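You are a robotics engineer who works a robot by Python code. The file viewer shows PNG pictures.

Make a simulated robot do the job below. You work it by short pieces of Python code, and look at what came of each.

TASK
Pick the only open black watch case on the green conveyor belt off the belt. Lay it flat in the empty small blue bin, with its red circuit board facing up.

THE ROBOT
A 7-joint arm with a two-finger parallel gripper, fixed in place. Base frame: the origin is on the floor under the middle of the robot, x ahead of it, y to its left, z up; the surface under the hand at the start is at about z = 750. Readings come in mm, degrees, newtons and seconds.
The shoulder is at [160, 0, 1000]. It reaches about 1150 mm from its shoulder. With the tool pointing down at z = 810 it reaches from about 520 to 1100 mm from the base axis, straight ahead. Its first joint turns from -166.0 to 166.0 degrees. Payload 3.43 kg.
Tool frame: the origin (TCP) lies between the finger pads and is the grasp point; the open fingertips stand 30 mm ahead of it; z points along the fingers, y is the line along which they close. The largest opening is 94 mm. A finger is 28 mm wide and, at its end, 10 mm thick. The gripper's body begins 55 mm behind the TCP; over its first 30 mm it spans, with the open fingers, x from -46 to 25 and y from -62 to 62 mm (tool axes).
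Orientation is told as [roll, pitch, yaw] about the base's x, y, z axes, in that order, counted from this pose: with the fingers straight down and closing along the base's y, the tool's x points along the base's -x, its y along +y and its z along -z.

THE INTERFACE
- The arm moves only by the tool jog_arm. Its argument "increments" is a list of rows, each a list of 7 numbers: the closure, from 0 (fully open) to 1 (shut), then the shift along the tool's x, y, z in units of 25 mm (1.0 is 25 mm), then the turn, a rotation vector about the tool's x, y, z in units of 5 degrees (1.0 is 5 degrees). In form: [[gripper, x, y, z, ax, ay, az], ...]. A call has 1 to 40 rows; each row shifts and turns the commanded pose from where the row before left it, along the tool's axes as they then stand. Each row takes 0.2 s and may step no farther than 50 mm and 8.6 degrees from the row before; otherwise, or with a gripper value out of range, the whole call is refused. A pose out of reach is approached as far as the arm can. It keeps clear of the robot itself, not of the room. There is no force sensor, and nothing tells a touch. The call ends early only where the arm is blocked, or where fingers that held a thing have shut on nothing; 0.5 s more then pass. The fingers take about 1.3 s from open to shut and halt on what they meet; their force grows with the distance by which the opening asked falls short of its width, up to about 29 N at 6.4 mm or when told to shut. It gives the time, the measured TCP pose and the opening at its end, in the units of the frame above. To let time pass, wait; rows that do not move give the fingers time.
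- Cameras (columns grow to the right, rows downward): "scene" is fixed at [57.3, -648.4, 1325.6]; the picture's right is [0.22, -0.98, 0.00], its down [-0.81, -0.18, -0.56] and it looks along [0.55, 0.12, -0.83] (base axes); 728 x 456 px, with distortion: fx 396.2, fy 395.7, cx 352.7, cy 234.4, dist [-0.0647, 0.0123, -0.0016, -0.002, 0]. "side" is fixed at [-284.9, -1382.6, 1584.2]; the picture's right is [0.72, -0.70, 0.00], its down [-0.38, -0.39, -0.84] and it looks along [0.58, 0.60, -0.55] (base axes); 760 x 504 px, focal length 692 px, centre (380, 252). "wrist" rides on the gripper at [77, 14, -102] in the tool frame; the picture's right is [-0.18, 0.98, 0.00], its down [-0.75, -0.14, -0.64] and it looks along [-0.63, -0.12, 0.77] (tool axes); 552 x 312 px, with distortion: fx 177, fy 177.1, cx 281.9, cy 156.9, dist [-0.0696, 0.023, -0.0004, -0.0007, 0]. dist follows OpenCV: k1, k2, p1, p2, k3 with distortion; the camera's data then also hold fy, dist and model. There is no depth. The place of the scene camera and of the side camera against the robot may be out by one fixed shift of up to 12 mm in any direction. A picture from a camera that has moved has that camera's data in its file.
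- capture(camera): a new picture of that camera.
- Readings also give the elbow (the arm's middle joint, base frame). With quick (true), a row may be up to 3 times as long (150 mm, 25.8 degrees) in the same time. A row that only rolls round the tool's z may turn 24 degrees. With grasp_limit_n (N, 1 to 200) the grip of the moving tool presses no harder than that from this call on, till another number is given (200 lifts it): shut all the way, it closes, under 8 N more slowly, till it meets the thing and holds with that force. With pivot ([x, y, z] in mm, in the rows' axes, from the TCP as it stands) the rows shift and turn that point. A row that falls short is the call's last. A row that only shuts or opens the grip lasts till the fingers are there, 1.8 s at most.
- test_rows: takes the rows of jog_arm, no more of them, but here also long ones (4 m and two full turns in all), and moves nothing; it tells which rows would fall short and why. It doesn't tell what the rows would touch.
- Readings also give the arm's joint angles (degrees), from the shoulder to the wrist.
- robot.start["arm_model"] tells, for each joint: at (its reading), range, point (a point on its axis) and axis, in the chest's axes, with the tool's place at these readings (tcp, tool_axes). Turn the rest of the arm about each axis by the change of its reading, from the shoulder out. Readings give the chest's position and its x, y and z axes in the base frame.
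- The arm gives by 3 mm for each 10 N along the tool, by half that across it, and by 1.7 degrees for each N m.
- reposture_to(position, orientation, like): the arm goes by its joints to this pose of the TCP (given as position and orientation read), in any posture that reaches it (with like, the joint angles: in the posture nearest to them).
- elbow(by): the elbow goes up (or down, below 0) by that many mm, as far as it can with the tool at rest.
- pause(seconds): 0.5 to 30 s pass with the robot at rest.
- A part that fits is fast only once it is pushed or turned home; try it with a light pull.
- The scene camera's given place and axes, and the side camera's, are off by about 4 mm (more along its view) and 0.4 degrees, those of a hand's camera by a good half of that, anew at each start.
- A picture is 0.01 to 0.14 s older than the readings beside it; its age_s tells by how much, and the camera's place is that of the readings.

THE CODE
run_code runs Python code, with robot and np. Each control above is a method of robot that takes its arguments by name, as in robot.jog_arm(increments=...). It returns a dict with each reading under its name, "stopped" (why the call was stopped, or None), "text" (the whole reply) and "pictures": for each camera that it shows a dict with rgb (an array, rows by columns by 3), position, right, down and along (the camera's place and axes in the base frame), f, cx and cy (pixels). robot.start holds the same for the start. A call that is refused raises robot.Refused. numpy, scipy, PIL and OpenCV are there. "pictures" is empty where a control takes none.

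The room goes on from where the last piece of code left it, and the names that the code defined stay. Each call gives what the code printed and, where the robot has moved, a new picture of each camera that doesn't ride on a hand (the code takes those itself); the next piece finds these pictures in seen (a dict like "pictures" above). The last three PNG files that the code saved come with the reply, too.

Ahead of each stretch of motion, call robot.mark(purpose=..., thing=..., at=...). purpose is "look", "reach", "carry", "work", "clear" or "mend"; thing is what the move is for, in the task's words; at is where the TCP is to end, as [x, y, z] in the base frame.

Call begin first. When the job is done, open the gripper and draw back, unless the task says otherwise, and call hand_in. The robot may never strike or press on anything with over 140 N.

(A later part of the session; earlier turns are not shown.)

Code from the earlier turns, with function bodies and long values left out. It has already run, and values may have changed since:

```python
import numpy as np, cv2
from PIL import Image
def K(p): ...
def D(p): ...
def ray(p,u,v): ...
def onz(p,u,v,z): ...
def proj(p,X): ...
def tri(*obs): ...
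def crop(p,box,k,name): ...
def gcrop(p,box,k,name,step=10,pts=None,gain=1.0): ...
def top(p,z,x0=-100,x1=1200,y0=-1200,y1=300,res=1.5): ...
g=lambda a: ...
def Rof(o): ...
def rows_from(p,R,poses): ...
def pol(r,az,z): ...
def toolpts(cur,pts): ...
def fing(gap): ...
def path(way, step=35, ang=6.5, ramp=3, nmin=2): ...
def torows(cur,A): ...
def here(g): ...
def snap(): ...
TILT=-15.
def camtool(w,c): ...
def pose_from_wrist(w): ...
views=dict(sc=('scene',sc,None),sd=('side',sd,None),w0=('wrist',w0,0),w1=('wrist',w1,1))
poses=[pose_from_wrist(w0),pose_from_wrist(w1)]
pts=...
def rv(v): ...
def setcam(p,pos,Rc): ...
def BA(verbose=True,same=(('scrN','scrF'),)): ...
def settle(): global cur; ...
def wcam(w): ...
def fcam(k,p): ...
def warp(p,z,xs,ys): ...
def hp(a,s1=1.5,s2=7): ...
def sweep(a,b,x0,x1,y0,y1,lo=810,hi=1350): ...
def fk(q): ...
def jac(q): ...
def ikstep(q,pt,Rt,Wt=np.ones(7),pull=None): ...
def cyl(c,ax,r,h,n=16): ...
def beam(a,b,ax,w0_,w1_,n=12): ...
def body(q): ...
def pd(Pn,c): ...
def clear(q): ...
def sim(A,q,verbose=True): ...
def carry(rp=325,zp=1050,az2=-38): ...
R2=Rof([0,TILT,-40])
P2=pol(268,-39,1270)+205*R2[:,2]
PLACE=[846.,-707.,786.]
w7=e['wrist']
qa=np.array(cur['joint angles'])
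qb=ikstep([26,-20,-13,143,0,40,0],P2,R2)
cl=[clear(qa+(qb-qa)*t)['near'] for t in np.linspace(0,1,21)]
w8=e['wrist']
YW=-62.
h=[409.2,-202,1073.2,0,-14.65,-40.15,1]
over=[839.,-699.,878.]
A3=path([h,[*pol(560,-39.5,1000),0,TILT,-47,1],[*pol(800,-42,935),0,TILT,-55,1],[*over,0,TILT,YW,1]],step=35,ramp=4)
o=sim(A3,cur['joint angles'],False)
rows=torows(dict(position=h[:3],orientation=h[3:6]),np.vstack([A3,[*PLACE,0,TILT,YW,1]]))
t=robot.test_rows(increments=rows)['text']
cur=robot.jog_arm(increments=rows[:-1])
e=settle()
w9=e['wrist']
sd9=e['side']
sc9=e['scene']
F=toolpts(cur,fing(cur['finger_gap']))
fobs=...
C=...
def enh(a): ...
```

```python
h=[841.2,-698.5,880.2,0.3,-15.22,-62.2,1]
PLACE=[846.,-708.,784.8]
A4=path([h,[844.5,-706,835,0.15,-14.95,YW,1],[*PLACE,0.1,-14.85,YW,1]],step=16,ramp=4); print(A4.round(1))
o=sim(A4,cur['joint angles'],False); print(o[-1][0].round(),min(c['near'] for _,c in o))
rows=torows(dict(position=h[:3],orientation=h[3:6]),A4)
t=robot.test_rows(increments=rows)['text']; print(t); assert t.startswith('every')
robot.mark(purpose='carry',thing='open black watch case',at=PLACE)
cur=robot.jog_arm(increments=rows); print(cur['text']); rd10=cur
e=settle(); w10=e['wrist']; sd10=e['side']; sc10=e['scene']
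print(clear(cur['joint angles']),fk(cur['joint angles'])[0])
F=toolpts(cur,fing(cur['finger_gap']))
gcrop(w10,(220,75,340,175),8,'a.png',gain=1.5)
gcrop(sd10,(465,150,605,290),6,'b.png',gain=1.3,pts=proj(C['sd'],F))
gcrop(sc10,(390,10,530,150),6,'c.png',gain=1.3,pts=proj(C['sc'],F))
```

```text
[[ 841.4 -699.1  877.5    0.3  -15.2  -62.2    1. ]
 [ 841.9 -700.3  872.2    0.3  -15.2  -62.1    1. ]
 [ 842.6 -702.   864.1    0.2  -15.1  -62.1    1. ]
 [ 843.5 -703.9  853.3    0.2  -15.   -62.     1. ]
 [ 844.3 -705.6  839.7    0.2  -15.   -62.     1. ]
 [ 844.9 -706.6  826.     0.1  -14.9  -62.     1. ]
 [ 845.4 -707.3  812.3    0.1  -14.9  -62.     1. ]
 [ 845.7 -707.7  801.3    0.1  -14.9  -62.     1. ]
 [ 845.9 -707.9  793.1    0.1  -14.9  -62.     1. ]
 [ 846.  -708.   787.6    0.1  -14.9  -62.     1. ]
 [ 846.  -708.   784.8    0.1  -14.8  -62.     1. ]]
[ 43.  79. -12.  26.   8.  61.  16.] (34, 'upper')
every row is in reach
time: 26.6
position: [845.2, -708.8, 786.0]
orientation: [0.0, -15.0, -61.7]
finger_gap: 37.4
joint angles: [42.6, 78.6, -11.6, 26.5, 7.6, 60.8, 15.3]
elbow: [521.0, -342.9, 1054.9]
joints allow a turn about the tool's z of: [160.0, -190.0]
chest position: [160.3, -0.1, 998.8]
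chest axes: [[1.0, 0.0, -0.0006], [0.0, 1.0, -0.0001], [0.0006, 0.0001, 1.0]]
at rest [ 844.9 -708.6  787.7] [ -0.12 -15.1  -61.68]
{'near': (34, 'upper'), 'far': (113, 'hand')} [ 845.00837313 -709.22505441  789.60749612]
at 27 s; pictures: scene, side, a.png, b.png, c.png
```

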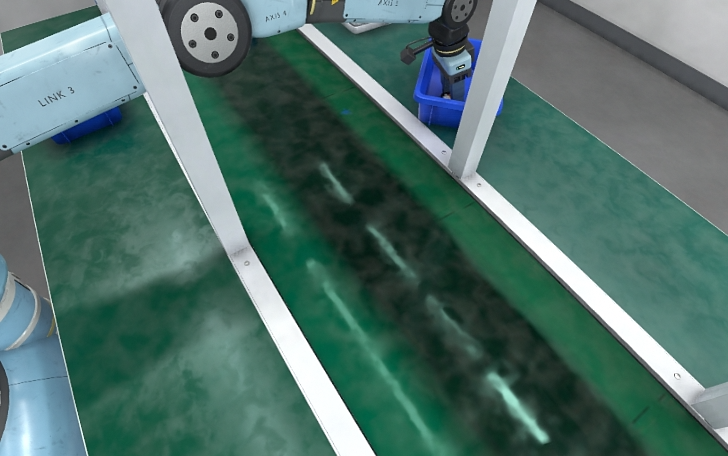

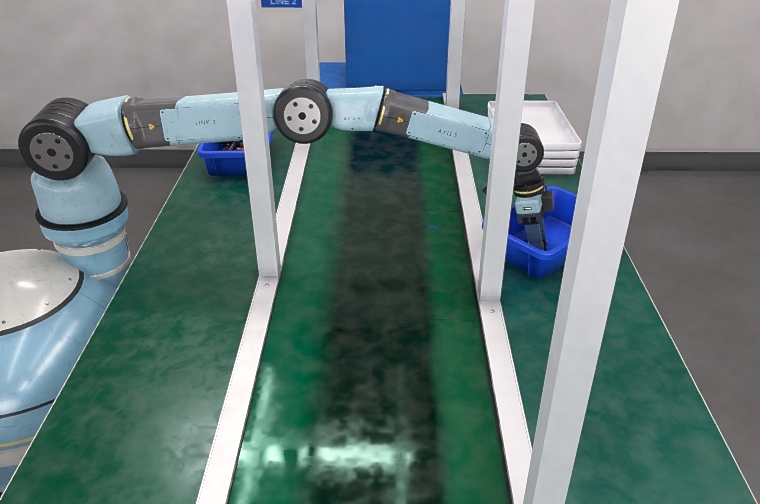

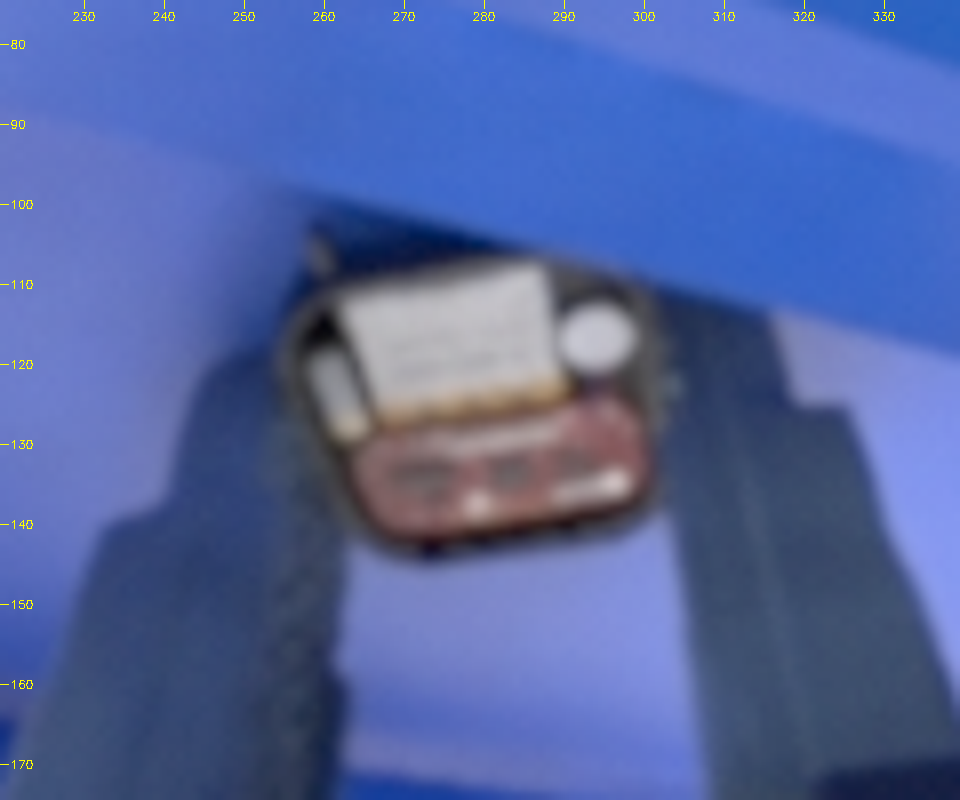

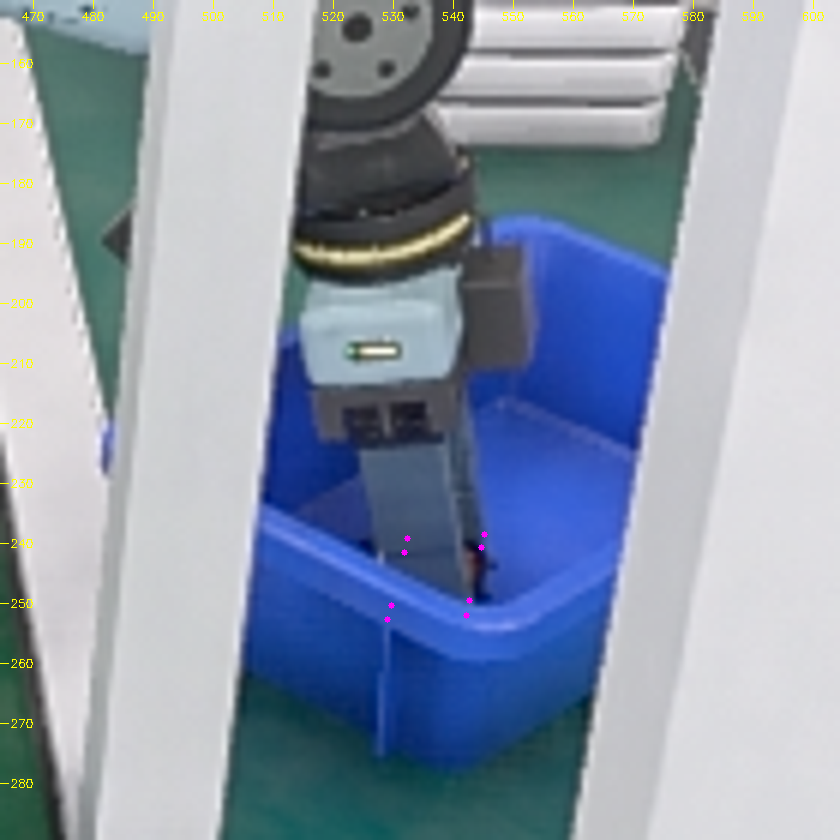

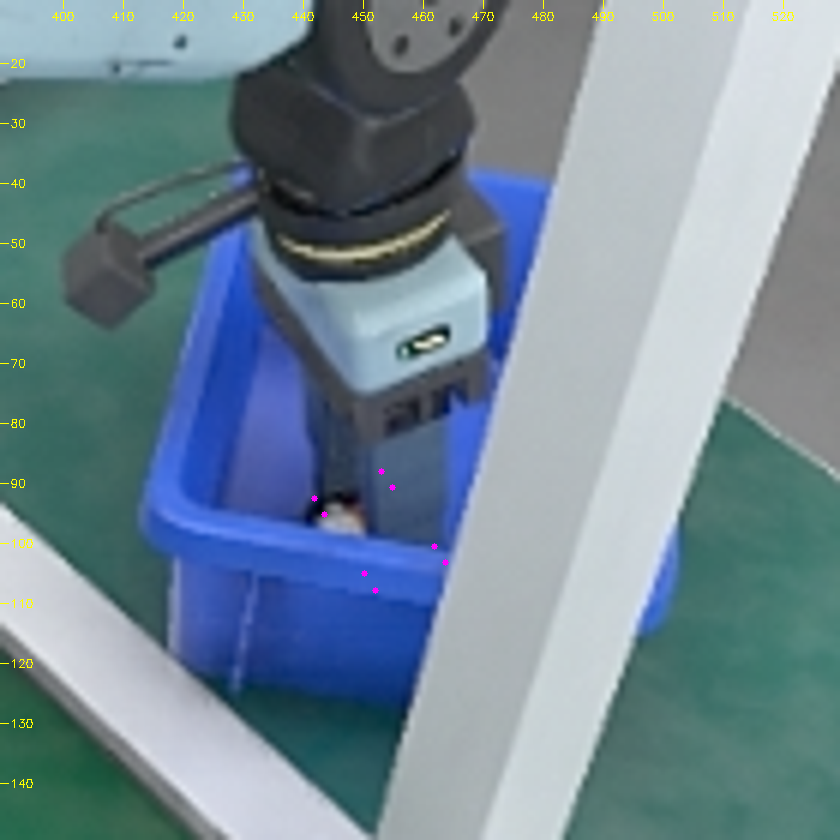

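```python
R=Rof(cur['orientation']); d=R.T@np.array([0,0,-2.2])/25
robot.mark(purpose='carry',thing='open black watch case',at=[845.,-708.7,784.8])
cur=robot.jog_arm(increments=[[1,*map(float,d),0,0,0]]); print(cur['text'])
w11=robot.capture(camera='wrist')['pictures']['wrist']; print(pose_from_wrist(w11))
robot.mark(purpose='clear',thing='open black watch case',at=[float(x) for x in cur['position']])
cur=robot.jog_arm(increments=[[0.42,0,0,0,0,0,0]]); print(cur['text'])
e=settle(); w12=e['wrist']
gcrop(w11,(220,75,340,175),8,'a.png',gain=1.5)
gcrop(w12,(220,75,340,175),8,'b.png',gain=1.5)
```

```text
time: 27.0
position: [845.2, -708.7, 786.0]
orientation: [-0.1, -15.1, -61.7]
finger_gap: 37.4
joint angles: [42.6, 78.5, -11.6, 26.7, 7.6, 60.6, 15.3]
elbow: [520.2, -342.7, 1058.0]
joints allow a turn about the tool's z of: [160.0, -190.0]
chest position: [160.2, -0.1, 998.9]
chest axes: [[1.0, 0.0, -0.0004], [0.0, 1.0, -0.0001], [0.0004, 0.0001, 1.0]]
{'position': array([ 844.93530926, -708.54560384,  787.67736339]), 'orientation': array([ -0.1759138 , -15.20164245, -61.66737455])}
time: 27.8
position: [844.9, -708.7, 786.0]
orientation: [-0.2, -15.0, -61.6]
finger_gap: 53.8
joint angles: [42.6, 78.7, -11.6, 26.4, 7.6, 60.9, 15.3]
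elbow: [520.9, -343.2, 1056.8]
joints allow a turn about the tool's z of: [160.0, -190.0]
chest position: [160.2, -0.0, 998.9]
chest axes: [[1.0, 0.0, -0.0004], [0.0, 1.0, -0.0001], [0.0004, 0.0001, 1.0]]
at rest [ 844.6 -708.6  787.6] [ -0.26 -15.05 -61.59]
at 28 s; pictures: scene, side, a.png, b.png
```

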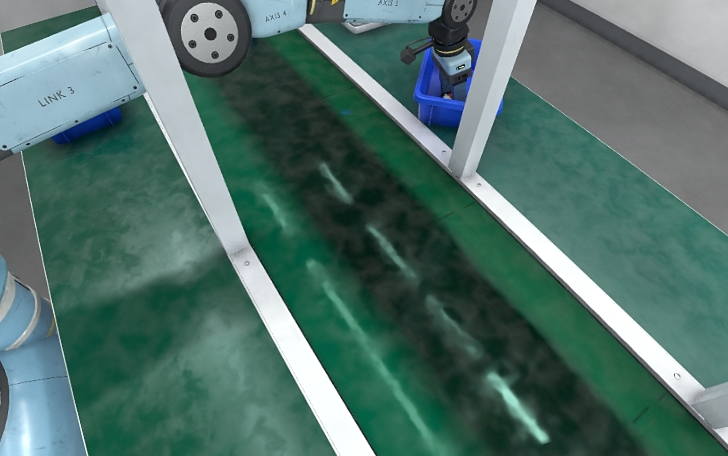

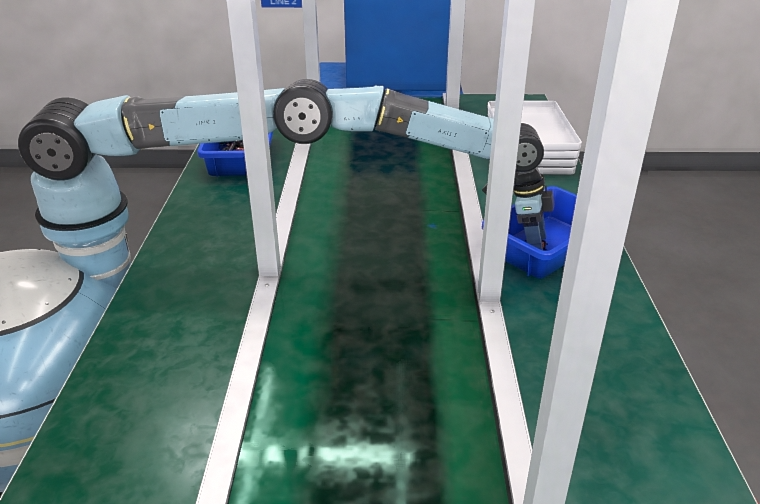

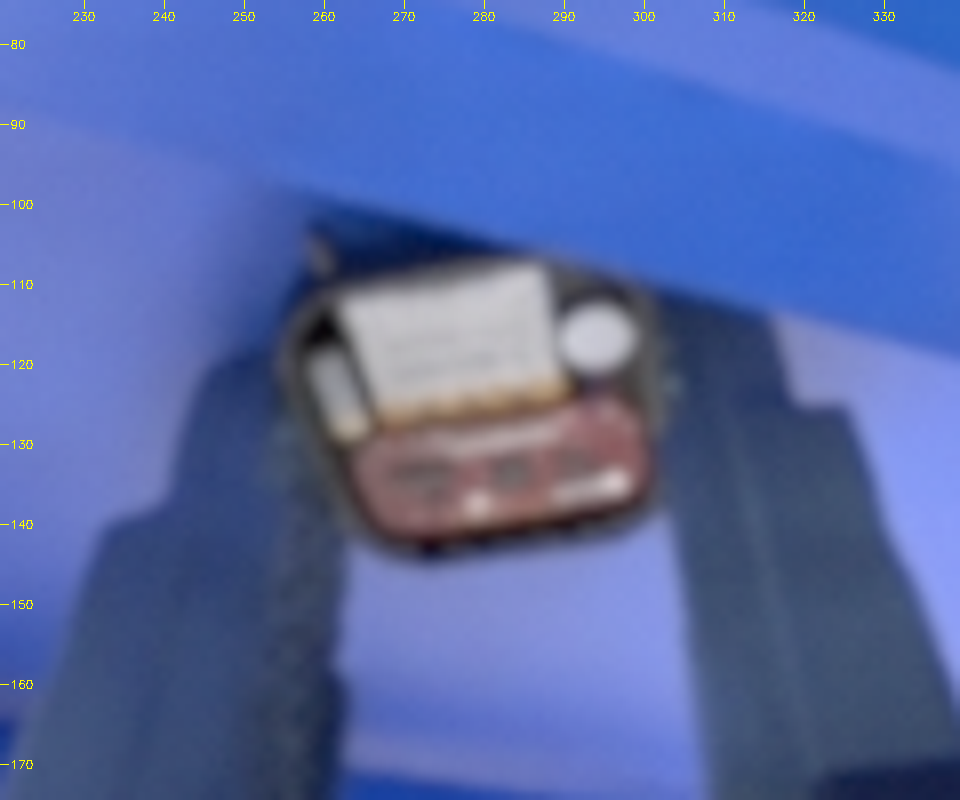

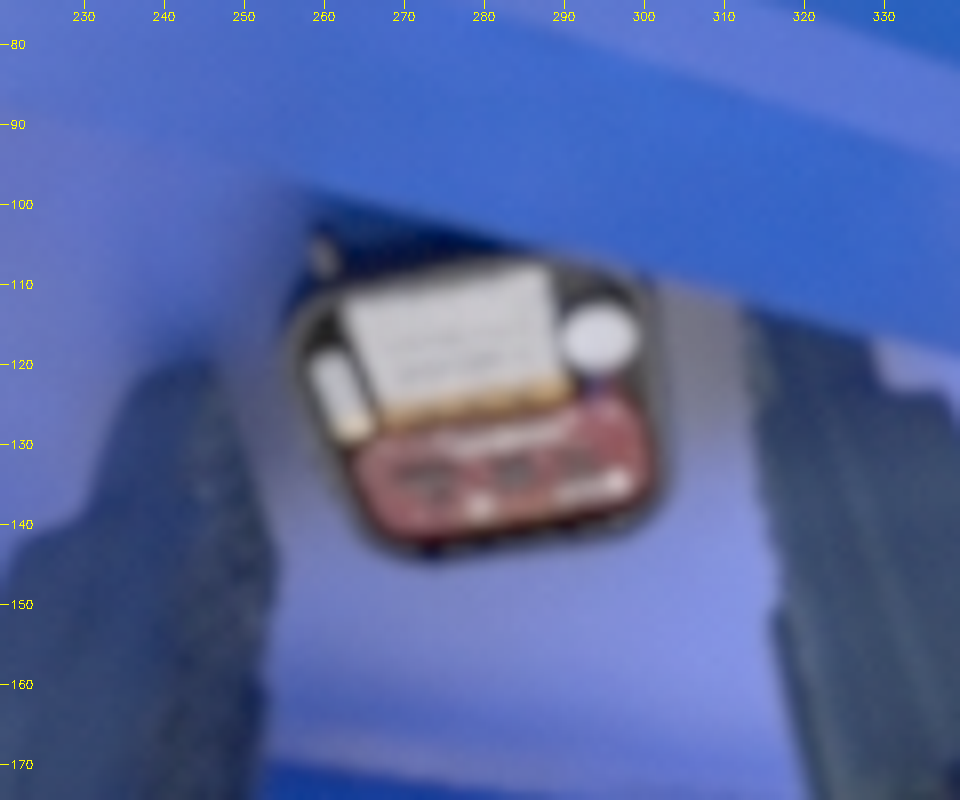

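```python
h=[844.8,-708.7,786.8,-0.2,-15.0,-61.6,0.42]
END=[818.,-664.,935.]
A5=path([h,[841,-702,830,0,TILT,-61.6,0.42],[836,-694,865,0,TILT,-61.6,0.45],[*END,0,TILT,-61.6,0]],step=24,ramp=3)
A5[:,6]=np.where(A5[:,2]<850,0.42,0.0); print(A5.round(1))
o=sim(A5,cur['joint angles'],False); print(min(c['near'] for _,c in o),min(c['far'] for _,c in o))
robot.mark(purpose='clear',thing='open black watch case',at=END)
cur=robot.jog_arm(increments=torows(dict(position=h[:3],orientation=h[3:6]),A5)); print(cur['text'])
e=settle()
gcrop(e['wrist'],(170,20,400,180),4,'a.png',step=20,gain=1.2)
gcrop(e['side'],(465,170,605,290),6,'b.png',gain=1.3)
gcrop(e['scene'],(400,20,540,140),6,'c.png',gain=1.3)
```

```text
[[ 844.4 -708.   792.4   -0.2  -15.   -61.6    0.4]
 [ 843.6 -706.5  803.6   -0.1  -15.   -61.6    0.4]
 [ 842.  -703.8  820.3   -0.   -15.   -61.6    0.4]
 [ 839.5 -699.5  842.4    0.   -15.   -61.6    0.4]
 [ 836.1 -694.2  864.2    0.   -15.   -61.6    0. ]
 [ 831.9 -687.3  885.4    0.   -15.   -61.6    0. ]
 [ 826.9 -679.   905.8    0.   -15.   -61.6    0. ]
 [ 822.7 -671.9  920.7    0.   -15.   -61.6    0. ]
 [ 819.6 -666.7  930.3    0.   -15.   -61.6    0. ]
 [ 818.  -664.   935.     0.   -15.   -61.6    0. ]]
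(35, 'upper') (111, 'hand')
time: 30.3
position: [819.3, -664.7, 930.1]
orientation: [0.3, -15.1, -61.8]
finger_gap: 94.0
joint angles: [39.8, 59.4, -11.8, 48.3, 7.1, 58.4, 14.2]
elbow: [499.0, -297.0, 1218.5]
joints allow a turn about the tool's z of: [170.0, -200.0]
chest position: [160.5, -0.2, 998.8]
chest axes: [[1.0, 0.0, -0.0008], [0.0, 1.0, 0.0001], [0.0008, -0.0001, 1.0]]
at rest [ 819.4 -664.9  931.3] [  0.17 -15.   -61.7 ]
at 30 s; pictures: scene, side, a.png, b.png, c.png
```

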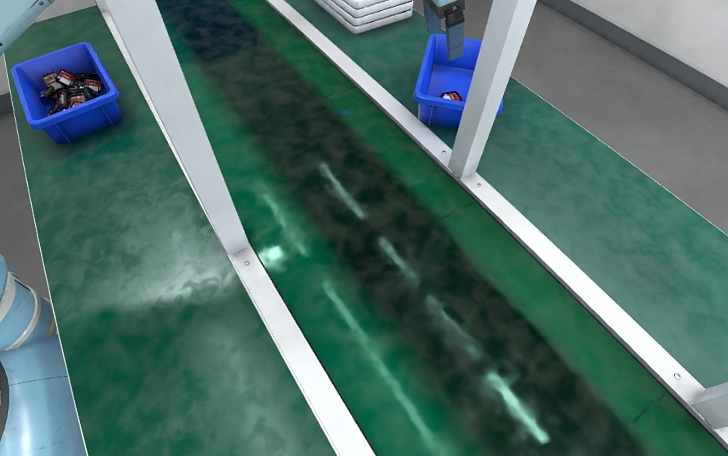

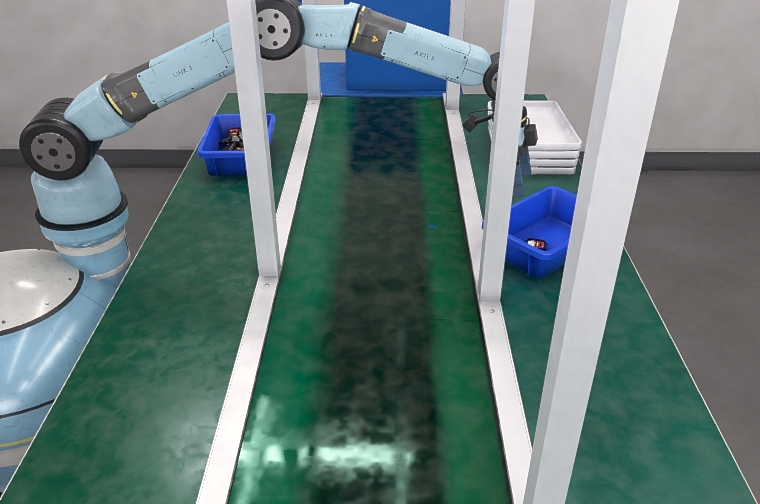

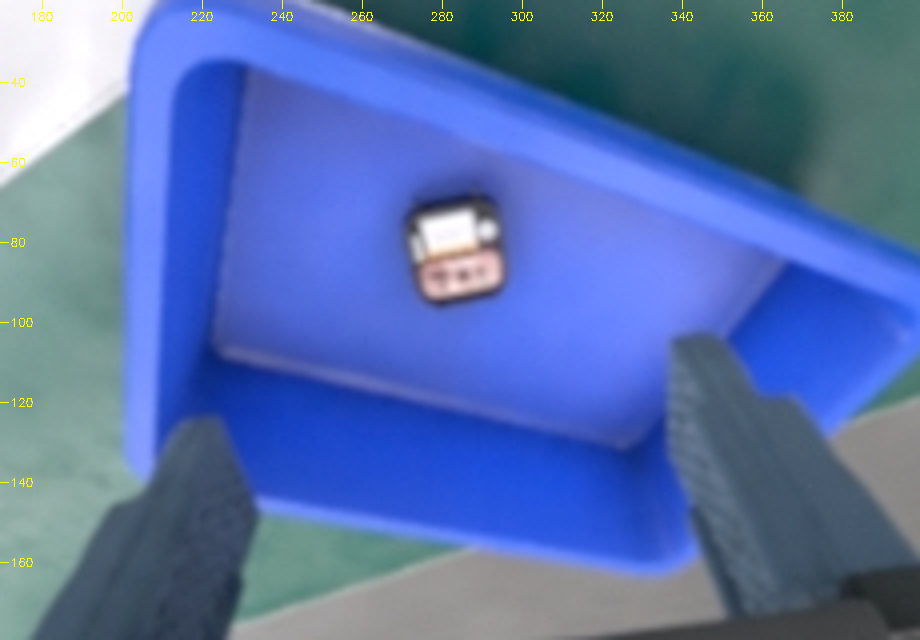

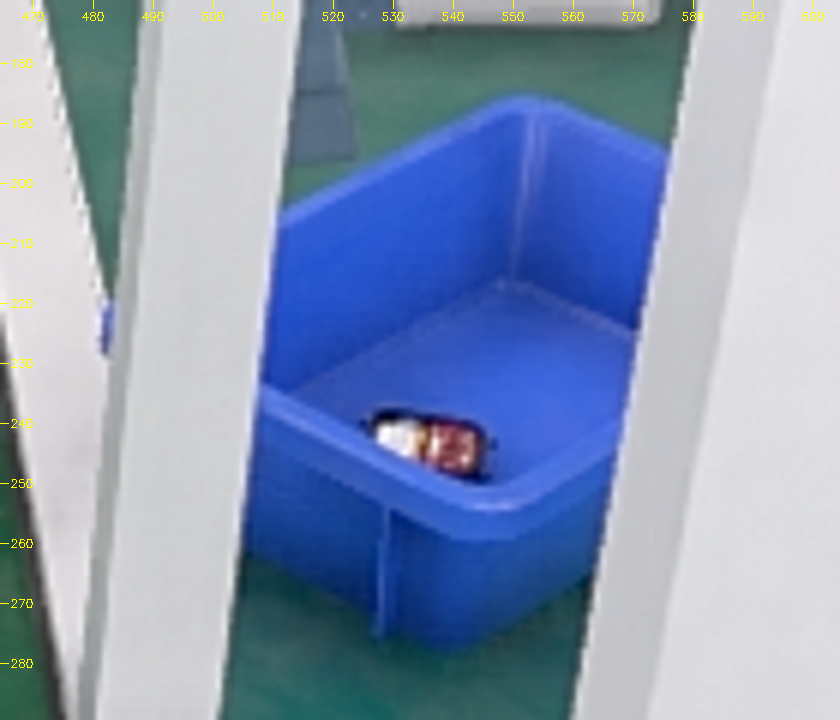

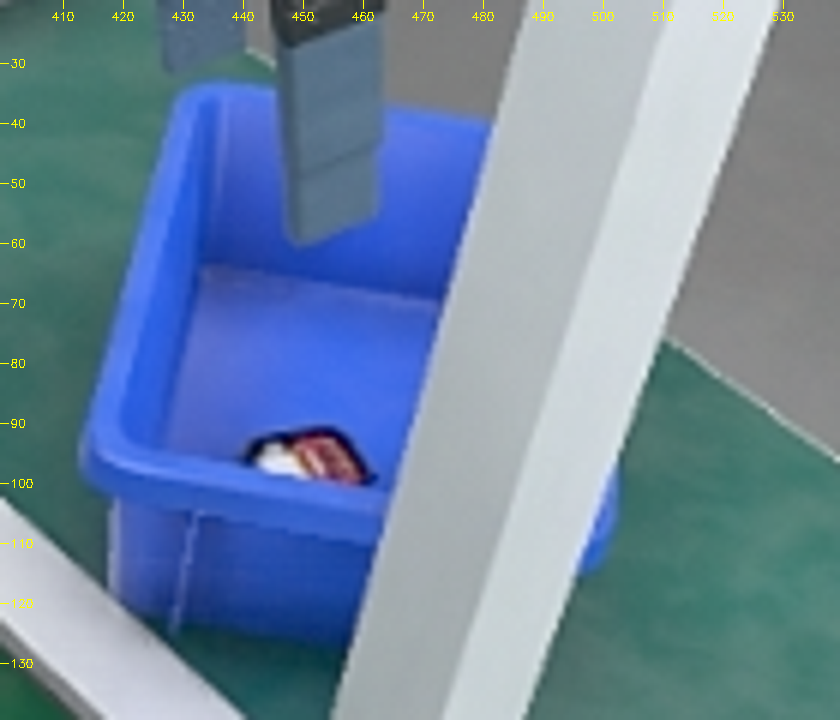

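Request:
hand_in()

```text
Handed in.
```

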